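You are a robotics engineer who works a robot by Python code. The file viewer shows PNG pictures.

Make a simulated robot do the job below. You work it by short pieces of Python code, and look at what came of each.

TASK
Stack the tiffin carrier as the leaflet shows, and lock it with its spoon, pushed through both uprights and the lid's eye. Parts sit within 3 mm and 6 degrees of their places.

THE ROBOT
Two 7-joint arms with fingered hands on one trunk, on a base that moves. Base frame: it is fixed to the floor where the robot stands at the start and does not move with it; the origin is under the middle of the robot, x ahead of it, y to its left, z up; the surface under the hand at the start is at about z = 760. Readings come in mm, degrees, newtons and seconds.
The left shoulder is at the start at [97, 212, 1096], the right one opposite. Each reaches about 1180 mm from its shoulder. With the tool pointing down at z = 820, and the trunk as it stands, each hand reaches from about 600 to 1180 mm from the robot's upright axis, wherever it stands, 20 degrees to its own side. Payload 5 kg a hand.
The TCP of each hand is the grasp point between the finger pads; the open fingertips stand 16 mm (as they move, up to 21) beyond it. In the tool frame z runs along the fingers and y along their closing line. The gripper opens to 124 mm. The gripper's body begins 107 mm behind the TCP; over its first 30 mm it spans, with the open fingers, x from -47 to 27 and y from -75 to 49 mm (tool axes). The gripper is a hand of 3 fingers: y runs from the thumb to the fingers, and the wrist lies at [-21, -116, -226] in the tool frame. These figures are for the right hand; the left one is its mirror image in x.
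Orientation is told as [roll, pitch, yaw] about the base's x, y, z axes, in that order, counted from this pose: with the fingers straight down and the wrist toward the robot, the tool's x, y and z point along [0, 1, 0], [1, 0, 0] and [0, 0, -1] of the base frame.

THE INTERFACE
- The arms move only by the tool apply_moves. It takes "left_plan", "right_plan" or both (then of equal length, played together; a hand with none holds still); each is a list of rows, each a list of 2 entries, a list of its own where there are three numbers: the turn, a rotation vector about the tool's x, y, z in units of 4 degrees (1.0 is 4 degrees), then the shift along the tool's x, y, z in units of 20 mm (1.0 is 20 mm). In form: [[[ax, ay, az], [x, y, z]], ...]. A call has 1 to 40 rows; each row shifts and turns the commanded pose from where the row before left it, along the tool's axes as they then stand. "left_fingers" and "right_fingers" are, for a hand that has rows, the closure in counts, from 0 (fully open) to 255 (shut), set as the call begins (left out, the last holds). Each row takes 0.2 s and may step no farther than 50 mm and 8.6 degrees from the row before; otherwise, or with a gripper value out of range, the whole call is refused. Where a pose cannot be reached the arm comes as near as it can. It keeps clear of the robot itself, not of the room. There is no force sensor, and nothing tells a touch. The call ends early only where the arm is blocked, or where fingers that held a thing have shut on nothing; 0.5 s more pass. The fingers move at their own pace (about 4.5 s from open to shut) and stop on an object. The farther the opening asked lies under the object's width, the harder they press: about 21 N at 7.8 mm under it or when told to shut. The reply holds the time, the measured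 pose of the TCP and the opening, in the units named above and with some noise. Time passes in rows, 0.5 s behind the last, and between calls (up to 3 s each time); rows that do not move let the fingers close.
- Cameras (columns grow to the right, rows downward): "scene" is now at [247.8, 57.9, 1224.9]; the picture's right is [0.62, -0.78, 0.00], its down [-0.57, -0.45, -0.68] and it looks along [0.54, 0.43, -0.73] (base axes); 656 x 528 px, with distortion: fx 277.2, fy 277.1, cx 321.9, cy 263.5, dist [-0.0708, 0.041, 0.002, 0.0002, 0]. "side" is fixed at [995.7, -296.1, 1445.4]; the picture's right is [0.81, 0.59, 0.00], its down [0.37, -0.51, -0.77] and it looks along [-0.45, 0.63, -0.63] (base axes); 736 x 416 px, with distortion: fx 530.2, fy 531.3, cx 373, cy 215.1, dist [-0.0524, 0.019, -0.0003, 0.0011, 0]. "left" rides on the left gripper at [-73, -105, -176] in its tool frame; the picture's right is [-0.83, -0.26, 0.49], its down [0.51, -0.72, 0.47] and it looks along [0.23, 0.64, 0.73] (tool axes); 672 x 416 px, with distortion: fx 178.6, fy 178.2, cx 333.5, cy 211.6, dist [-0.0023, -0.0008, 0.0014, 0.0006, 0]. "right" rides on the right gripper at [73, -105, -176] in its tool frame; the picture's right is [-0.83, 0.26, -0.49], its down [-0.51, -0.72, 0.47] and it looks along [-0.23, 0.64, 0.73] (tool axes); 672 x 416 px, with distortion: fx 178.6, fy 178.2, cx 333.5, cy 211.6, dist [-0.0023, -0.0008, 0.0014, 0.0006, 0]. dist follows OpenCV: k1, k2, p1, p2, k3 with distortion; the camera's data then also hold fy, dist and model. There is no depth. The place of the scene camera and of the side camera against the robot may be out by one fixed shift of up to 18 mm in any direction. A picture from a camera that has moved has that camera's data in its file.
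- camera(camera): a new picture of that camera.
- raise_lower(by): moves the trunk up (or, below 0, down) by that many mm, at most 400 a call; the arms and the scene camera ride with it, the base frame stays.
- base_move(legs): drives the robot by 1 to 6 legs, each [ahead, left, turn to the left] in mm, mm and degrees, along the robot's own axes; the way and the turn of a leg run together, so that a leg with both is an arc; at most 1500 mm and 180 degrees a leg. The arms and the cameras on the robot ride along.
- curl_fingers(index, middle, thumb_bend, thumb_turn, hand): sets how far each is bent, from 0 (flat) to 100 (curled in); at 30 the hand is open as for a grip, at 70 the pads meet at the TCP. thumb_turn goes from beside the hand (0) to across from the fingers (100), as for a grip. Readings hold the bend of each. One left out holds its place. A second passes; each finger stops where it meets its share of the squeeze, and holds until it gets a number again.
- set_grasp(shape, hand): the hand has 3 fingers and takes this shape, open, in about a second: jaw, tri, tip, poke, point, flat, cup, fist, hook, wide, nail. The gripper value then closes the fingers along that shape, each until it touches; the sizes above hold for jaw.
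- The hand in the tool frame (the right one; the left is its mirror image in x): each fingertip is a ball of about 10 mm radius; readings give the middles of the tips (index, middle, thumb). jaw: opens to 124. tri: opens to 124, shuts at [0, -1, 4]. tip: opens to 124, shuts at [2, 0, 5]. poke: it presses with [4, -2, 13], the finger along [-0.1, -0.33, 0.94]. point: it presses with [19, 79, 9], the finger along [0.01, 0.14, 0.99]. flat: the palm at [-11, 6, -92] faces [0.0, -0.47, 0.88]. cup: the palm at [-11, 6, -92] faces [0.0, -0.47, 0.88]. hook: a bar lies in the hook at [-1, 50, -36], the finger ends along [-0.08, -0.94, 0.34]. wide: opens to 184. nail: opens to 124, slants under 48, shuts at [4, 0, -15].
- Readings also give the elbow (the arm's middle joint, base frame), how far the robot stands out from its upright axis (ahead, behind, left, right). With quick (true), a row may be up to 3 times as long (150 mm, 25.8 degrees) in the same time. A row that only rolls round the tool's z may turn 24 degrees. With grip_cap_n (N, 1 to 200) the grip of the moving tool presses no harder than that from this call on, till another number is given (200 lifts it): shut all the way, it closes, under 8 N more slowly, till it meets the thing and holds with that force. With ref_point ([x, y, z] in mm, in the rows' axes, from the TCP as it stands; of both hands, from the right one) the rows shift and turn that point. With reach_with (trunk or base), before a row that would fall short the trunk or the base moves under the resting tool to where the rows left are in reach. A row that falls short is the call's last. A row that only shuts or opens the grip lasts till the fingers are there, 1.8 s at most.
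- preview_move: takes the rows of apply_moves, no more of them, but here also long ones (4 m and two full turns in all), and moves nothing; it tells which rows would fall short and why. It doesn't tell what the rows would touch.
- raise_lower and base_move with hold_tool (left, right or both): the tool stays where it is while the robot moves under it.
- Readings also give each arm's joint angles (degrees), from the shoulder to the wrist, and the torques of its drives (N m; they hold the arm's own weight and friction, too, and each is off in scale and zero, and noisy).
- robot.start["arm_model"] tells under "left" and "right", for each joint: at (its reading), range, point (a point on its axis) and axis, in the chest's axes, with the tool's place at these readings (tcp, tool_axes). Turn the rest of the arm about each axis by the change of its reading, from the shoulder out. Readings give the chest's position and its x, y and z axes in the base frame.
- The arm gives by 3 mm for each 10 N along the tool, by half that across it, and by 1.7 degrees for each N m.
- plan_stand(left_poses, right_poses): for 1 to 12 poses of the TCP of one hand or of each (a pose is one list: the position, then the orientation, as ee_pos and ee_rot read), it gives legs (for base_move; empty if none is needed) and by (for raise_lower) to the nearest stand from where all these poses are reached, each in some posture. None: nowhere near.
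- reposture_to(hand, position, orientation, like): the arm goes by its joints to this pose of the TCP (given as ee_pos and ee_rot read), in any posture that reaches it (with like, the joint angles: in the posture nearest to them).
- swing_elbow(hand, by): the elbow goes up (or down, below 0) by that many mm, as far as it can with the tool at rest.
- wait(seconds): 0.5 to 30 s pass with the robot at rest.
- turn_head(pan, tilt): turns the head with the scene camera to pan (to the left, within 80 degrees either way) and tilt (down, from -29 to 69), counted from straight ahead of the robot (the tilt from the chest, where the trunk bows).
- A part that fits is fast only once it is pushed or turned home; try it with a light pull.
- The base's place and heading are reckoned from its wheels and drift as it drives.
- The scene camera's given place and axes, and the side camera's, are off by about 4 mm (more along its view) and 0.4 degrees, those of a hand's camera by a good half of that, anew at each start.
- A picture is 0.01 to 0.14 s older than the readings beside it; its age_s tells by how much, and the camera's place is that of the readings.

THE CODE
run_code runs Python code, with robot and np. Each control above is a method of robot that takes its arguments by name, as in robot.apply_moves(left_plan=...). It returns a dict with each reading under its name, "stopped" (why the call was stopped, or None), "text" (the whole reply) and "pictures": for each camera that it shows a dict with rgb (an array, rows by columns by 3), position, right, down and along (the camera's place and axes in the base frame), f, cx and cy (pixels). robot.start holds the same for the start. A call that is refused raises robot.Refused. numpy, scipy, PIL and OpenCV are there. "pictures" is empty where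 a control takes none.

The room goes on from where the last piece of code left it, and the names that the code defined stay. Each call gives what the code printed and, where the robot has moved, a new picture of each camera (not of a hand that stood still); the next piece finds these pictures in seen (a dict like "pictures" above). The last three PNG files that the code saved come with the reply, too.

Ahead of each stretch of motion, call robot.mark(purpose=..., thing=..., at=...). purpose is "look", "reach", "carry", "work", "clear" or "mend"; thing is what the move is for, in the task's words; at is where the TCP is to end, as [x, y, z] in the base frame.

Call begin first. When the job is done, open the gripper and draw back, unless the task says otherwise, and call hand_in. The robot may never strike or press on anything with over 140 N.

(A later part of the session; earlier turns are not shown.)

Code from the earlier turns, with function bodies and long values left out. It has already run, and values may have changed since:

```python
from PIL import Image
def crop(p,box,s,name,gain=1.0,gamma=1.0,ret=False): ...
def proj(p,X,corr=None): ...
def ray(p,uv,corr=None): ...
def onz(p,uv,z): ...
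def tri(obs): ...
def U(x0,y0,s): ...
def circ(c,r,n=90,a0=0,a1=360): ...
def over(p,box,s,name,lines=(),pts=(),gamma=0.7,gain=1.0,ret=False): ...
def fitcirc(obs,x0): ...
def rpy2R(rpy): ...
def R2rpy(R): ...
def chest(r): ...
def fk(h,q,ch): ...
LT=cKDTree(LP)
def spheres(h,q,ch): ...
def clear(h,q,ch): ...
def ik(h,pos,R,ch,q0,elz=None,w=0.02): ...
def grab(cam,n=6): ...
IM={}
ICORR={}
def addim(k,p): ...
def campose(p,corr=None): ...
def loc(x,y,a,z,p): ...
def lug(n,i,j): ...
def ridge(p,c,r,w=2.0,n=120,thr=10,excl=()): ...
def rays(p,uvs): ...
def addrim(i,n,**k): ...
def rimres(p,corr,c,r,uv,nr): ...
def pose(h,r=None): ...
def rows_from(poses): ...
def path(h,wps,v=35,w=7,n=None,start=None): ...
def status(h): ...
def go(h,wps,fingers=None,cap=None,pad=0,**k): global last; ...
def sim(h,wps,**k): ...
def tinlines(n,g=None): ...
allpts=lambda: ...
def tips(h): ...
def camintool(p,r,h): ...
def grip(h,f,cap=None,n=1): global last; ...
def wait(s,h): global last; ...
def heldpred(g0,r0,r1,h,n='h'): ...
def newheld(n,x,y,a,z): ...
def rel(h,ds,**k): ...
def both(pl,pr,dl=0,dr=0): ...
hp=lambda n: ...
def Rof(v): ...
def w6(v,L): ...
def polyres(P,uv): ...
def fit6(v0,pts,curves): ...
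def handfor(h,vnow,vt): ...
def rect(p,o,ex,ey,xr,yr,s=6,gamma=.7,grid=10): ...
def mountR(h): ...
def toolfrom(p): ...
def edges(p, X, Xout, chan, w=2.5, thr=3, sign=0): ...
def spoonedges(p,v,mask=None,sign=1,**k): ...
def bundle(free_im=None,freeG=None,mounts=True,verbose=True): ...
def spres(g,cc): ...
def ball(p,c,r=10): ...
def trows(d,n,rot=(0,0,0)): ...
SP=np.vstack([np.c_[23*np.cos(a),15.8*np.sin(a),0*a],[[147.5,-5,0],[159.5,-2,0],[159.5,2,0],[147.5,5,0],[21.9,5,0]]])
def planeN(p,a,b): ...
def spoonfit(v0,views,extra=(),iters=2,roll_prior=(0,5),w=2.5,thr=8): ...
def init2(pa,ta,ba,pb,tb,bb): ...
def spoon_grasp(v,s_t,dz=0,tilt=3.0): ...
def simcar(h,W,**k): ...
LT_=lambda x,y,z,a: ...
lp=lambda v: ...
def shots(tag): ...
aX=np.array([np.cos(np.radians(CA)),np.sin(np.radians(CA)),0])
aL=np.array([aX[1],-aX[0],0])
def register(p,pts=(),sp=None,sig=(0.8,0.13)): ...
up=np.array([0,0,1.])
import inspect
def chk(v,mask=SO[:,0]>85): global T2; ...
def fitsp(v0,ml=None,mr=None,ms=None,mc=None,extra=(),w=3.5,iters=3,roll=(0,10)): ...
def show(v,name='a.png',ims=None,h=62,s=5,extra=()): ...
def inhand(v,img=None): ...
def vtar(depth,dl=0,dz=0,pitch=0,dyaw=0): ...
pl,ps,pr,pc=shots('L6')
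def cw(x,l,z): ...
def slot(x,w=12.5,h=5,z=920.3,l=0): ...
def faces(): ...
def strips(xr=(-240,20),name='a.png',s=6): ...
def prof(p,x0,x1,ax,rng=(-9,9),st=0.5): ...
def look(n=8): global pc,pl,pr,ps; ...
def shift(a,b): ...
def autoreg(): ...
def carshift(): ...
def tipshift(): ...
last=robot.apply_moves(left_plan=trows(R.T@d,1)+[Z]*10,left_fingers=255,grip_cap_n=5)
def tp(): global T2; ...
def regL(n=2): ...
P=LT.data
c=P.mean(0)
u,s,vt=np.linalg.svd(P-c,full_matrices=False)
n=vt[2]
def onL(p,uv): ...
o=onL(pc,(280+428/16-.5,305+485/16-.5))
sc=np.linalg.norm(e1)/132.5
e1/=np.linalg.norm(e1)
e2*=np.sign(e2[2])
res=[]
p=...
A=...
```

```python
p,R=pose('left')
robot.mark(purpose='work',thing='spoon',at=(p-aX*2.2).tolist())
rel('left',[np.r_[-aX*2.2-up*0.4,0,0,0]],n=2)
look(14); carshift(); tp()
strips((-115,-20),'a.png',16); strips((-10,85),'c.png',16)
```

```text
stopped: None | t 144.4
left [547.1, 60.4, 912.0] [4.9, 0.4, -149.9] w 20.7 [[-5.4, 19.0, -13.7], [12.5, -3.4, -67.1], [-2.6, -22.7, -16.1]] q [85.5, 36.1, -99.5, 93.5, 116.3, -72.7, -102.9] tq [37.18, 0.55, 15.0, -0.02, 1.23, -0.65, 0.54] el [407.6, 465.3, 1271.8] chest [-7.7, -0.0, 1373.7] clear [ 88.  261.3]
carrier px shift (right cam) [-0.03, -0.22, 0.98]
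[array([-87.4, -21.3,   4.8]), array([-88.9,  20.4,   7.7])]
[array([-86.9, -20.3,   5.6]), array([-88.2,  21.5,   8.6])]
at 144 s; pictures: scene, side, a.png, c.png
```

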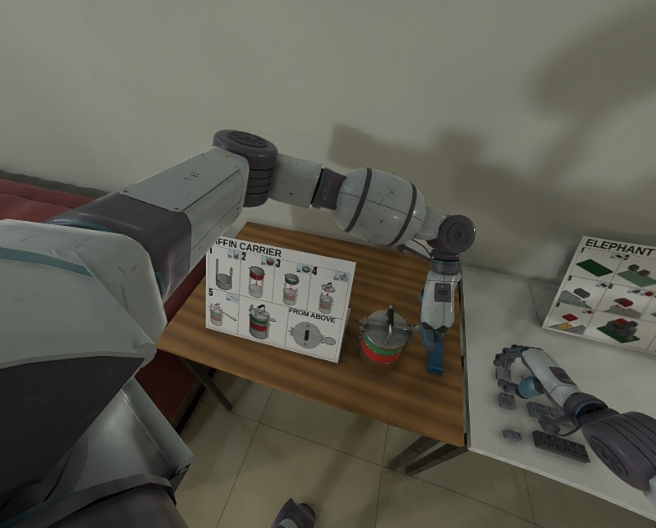

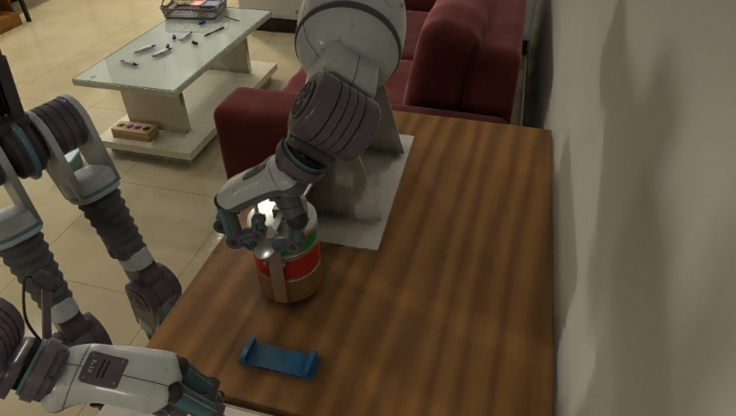

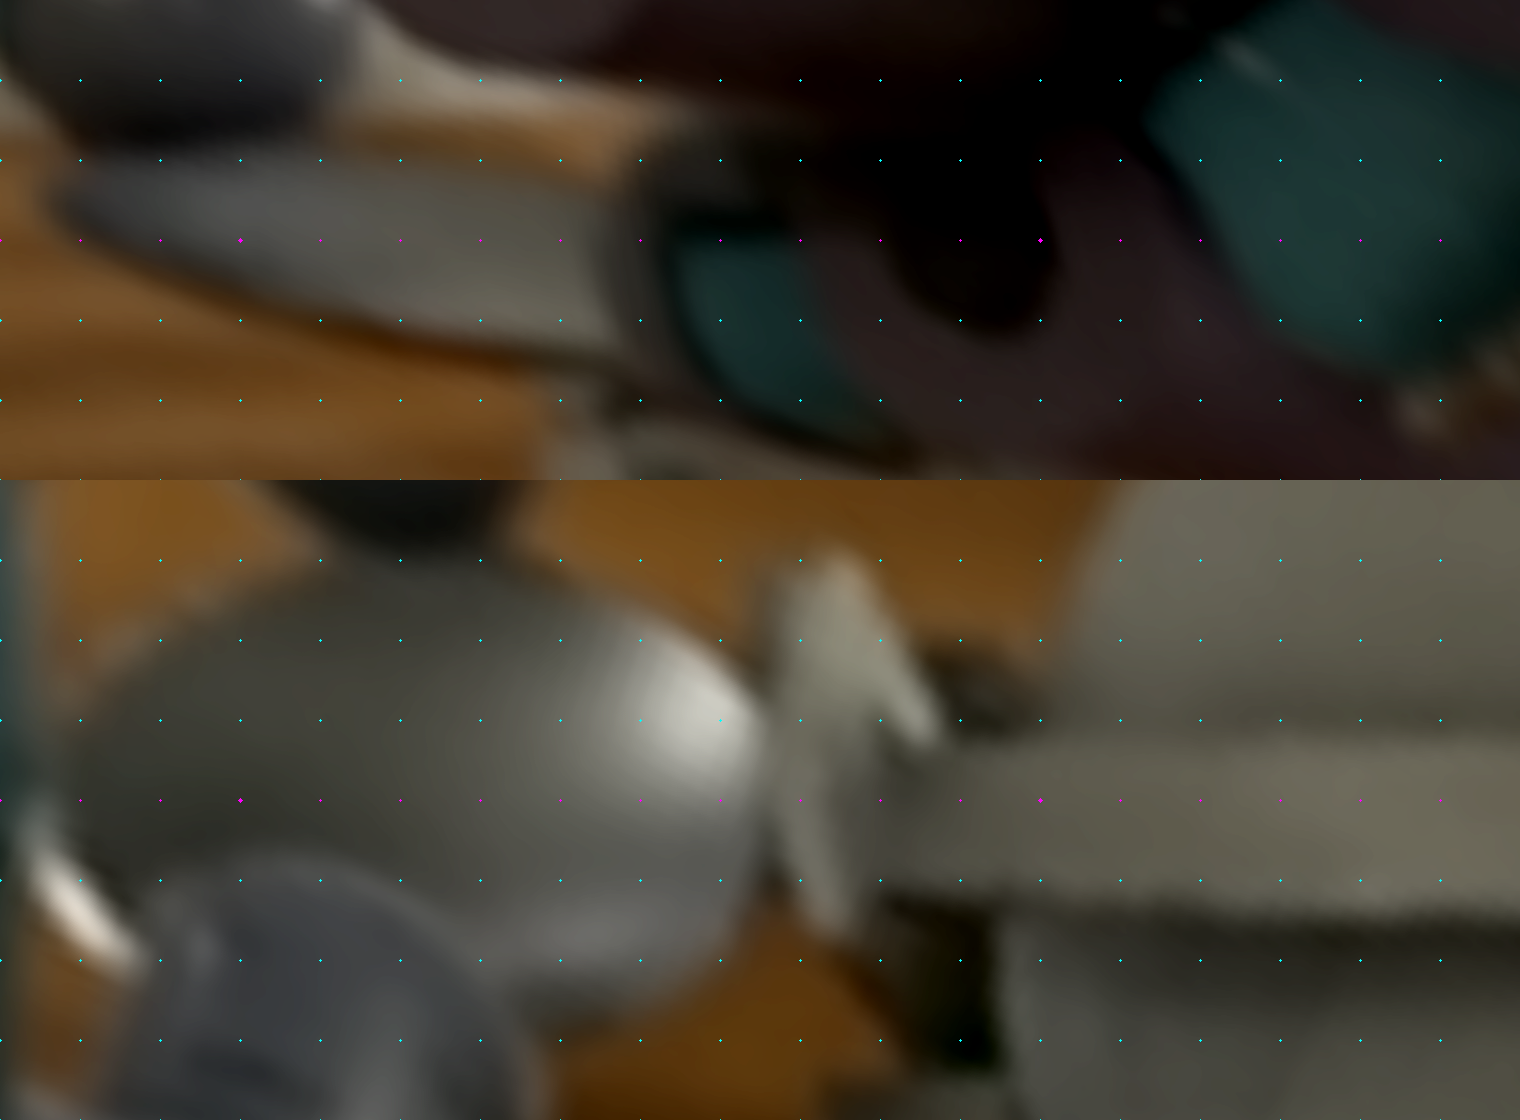

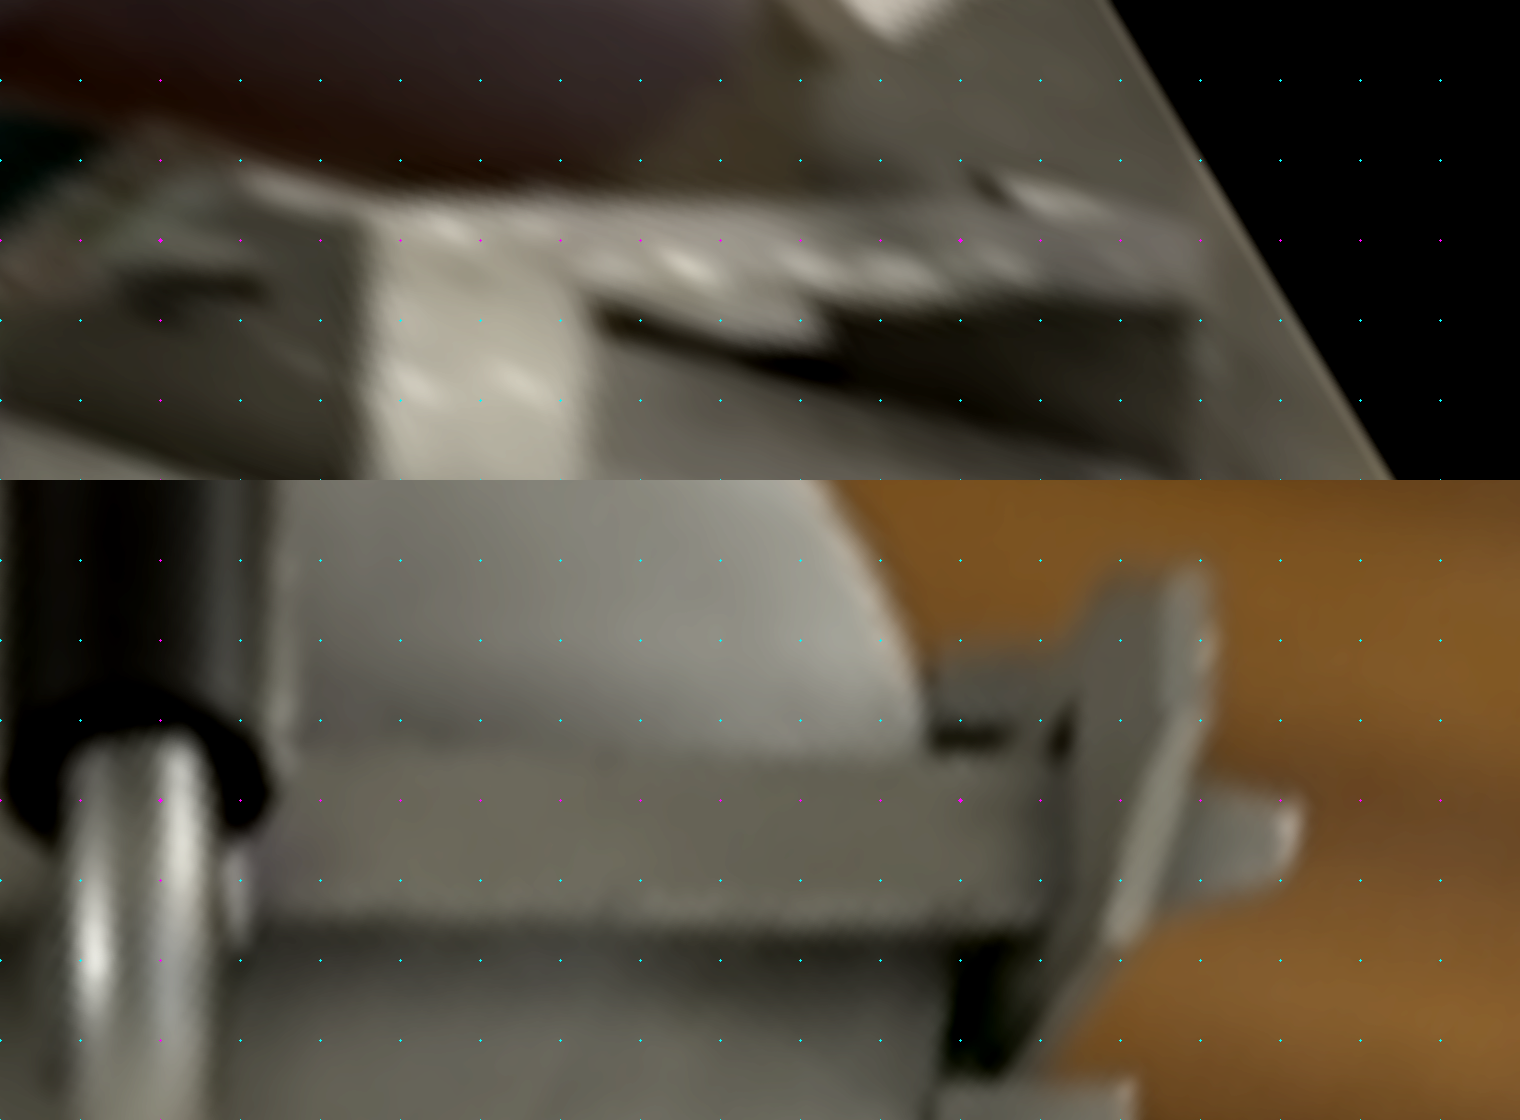

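```python
sL=np.r_[last['left_ee_pos'],last['left_ee_rot']]; sR=np.r_[last['right_ee_pos'],last['right_ee_rot']]
PL=path('left',[sL+np.r_[-aX*12+up*25,0,0,0],sL+np.r_[-aX*85+up*80,0,0,0]],n=13)
PR=path('right',[sR+np.r_[-aX*45+up*55,0,0,0]],n=13)
rl,rr,m=both(PL,PR,dl=5,dr=0)
assert m[2]>20 and m[0]>-1 and m[1]>-1
robot.mark(purpose='clear',thing='spoon',at=PL[-1][0].tolist())
last=robot.apply_moves(left_plan=rl,right_plan=rr,left_fingers=0,right_fingers=0); status('left'); status('right')
pl,ps,pr,pc=shots('N1')
a=rect(pl,cw(0,0,919.5),aX,-aL,(-125,90),(-60,60),s=7,grid=10); Image.fromarray(a).save('a.png')
A=[np.array(over(ps,(215,175,345,315),6,None,lines=[w6(vtar(132.5,dz=-1.3),SP)],ret=True)),np.array(over(pc,(345,295,445,375),10.5,None,lines=[w6(vtar(132.5,dz=-1.3),SP)],ret=True))]
Image.fromarray(np.hstack(A)).save('b.png')
crop(pr,(0,20,260,280),5,'c.png',gamma=.7)
```

```text
rows 18 min[-errL,-errR,arms,Lleaf,Lwall,Rleaf,Rwall,Lup,Rup] [ -0.   -0.  113.3  89.5 251.4 394.4 346.6 153.3 253.7] [ 90.7  27.8 -96.3  87.9 120.6 -77.1 -98.4] [ 48.   59.5 -64.4 108.9  45.3 -27.3  33.3]
stopped: None | t 148.3
left [587.5, -14.1, 991.0] [5.0, 0.3, -149.8] w 110.2 [[0.2, 70.4, 2.0], [13.3, -4.0, -56.7], [-1.2, -72.5, 1.4]] q [90.3, 27.8, -96.1, 87.6, 120.3, -77.1, -98.5] tq [39.79, -0.17, 15.75, -0.87, 1.24, -0.46, 0.5] el [446.2, 404.0, 1302.5] chest [-7.7, -0.2, 1373.8] clear [164.8 250.4]
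stopped: None | t 148.3
right [637.2, -184.0, 892.6] [11.7, -15.1, 26.0] w 116.5 [[8.8, 69.0, 4.2], [-15.8, 72.4, 4.9], [-0.2, -71.8, 1.5]] q [48.0, 59.4, -64.4, 108.6, 45.9, -27.1, 32.7] tq [28.5, 18.32, 16.97, 9.38, 0.11, 1.75, -0.22] el [195.4, -608.3, 1170.8] chest [-7.7, -0.2, 1373.8] clear [438.7 346.3]
at 149 s; pictures: scene, right, left, side, a.png, b.png, c.png
```

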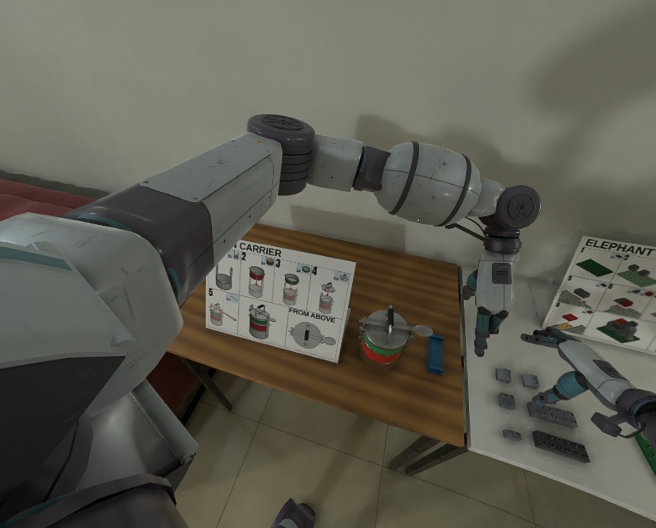

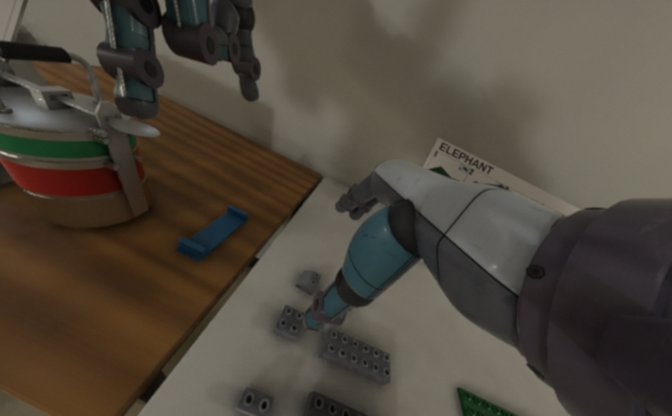

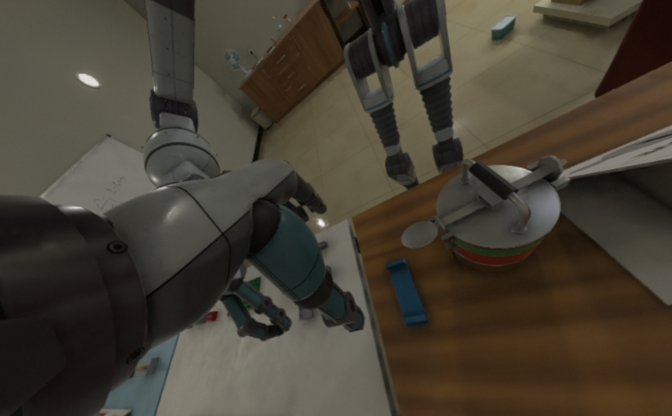

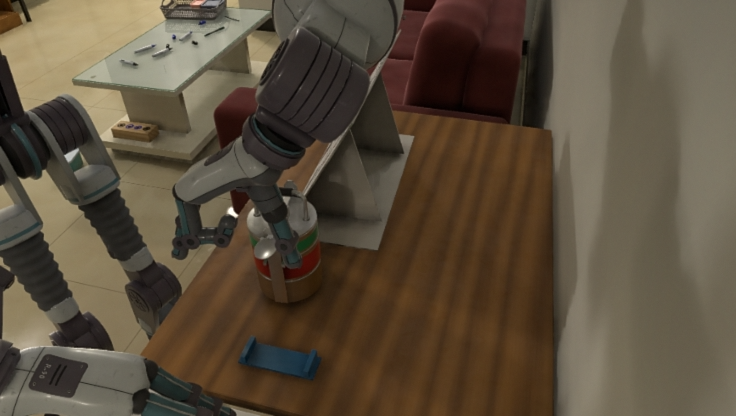

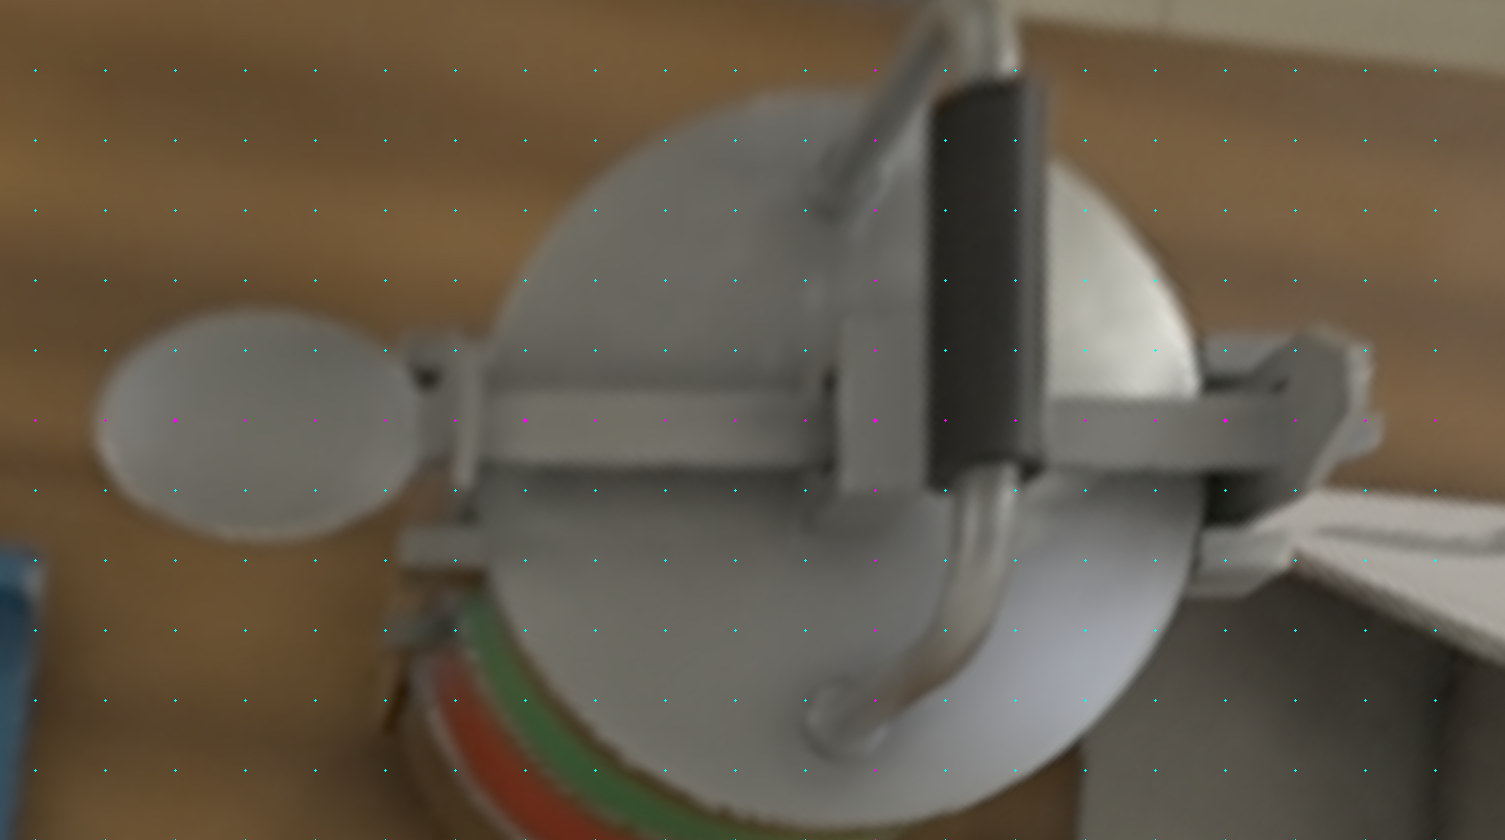

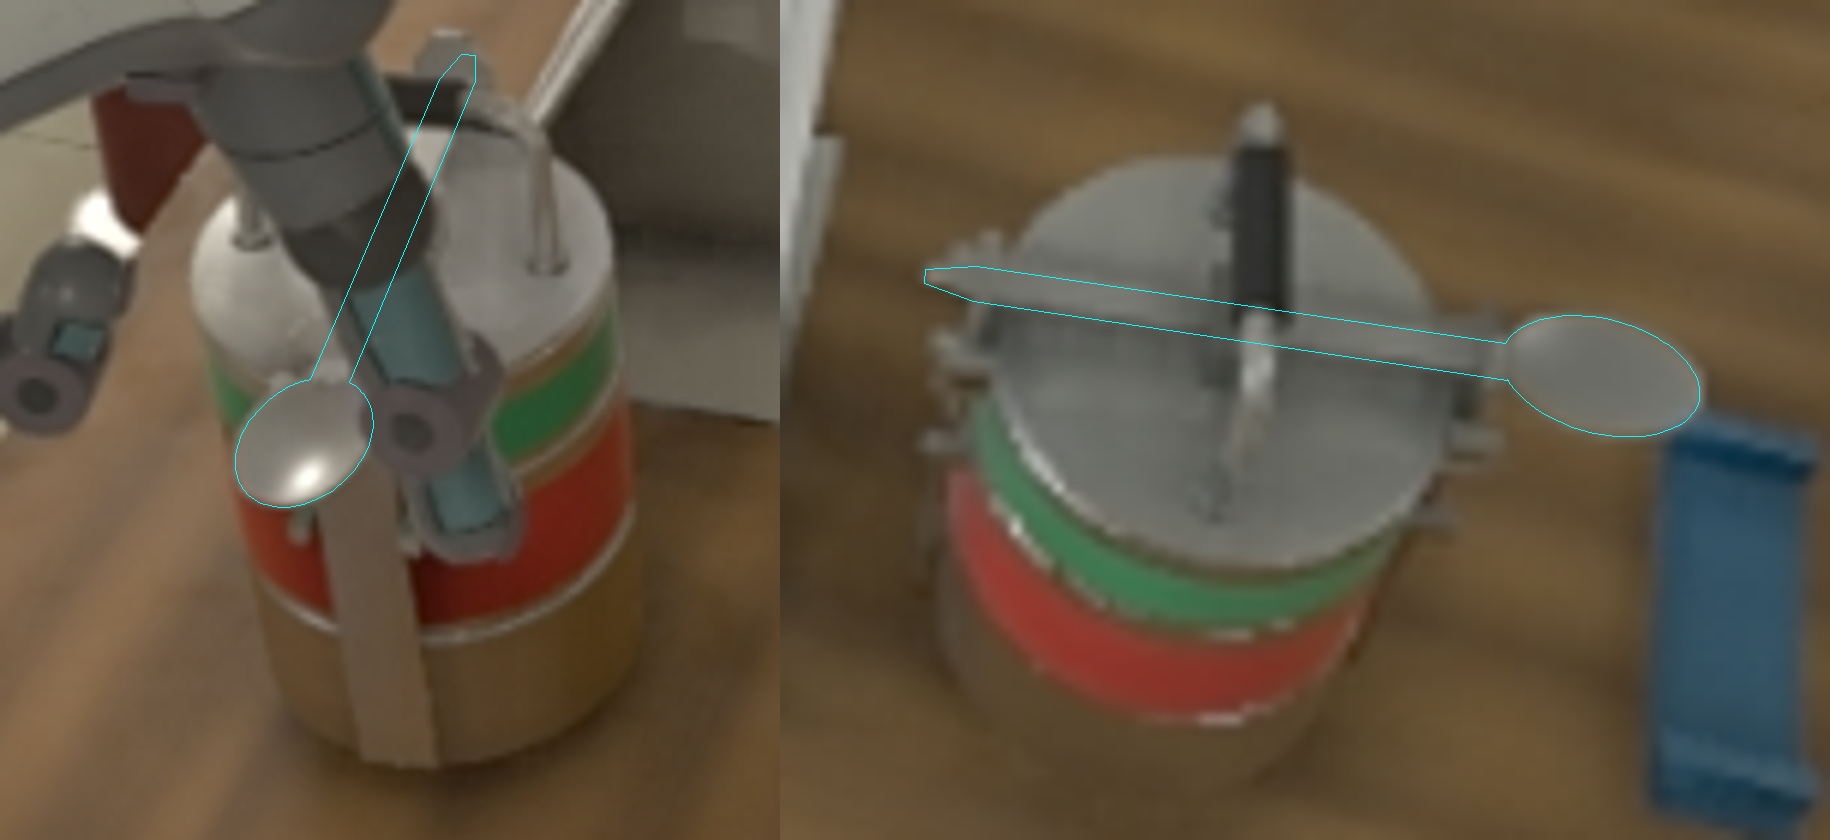

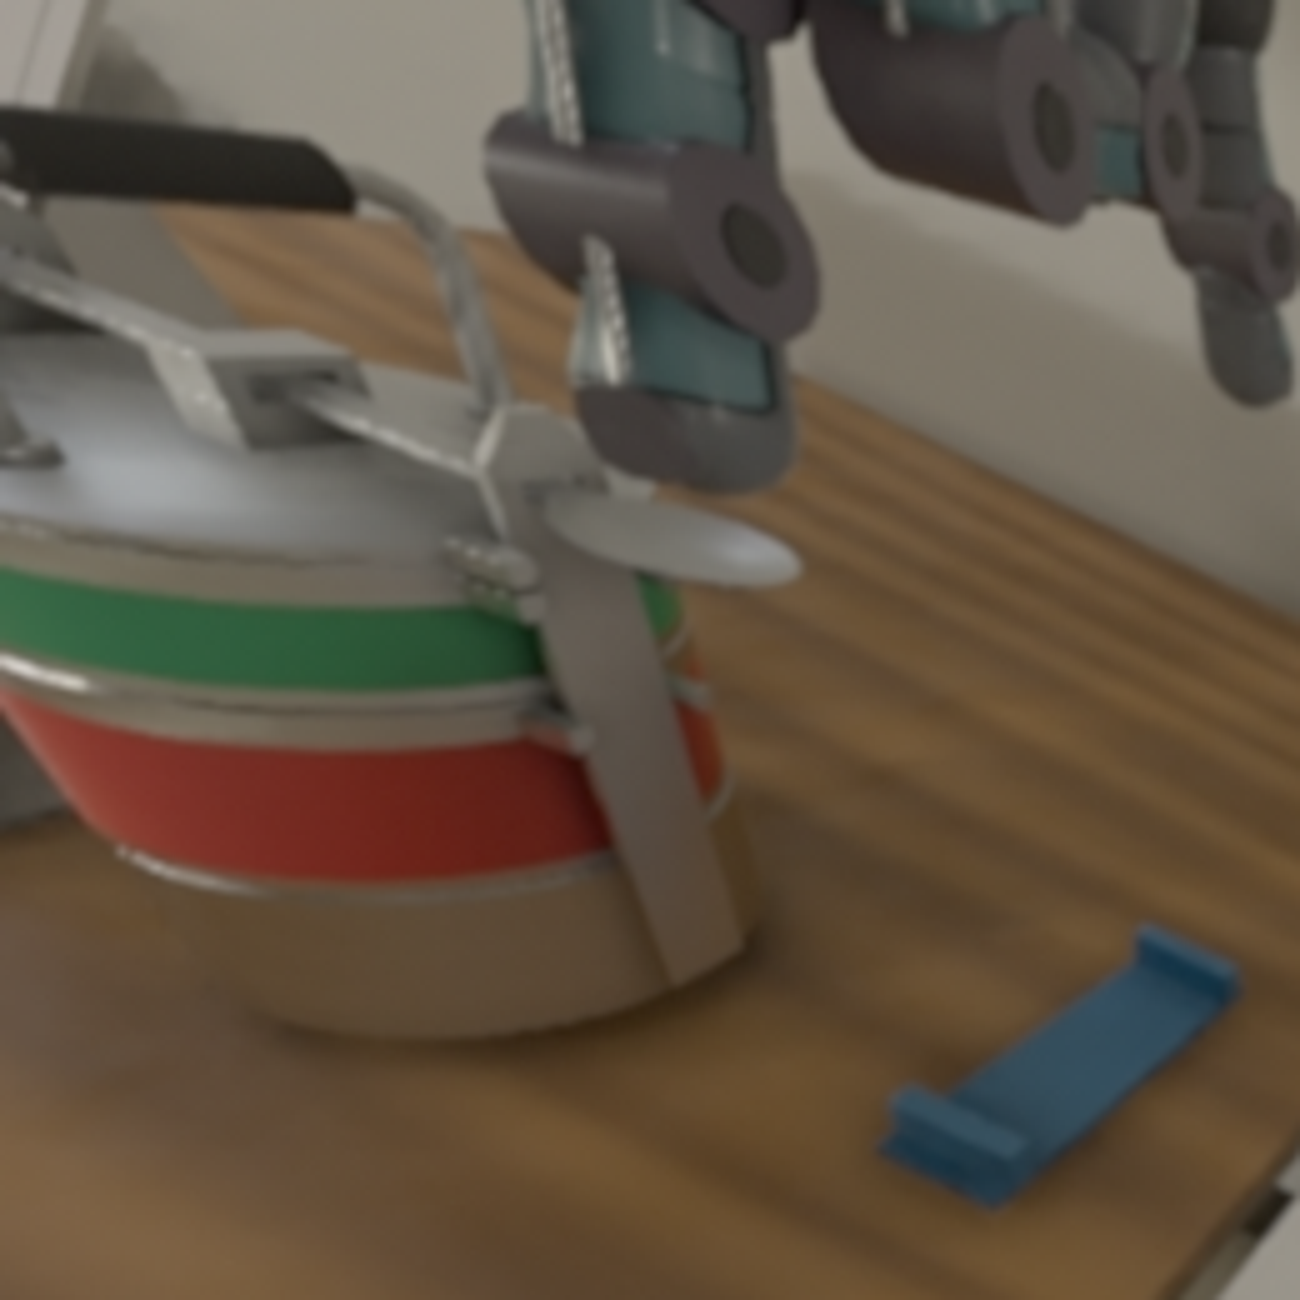

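Request:
hand_in()

```text
Handed in.
```

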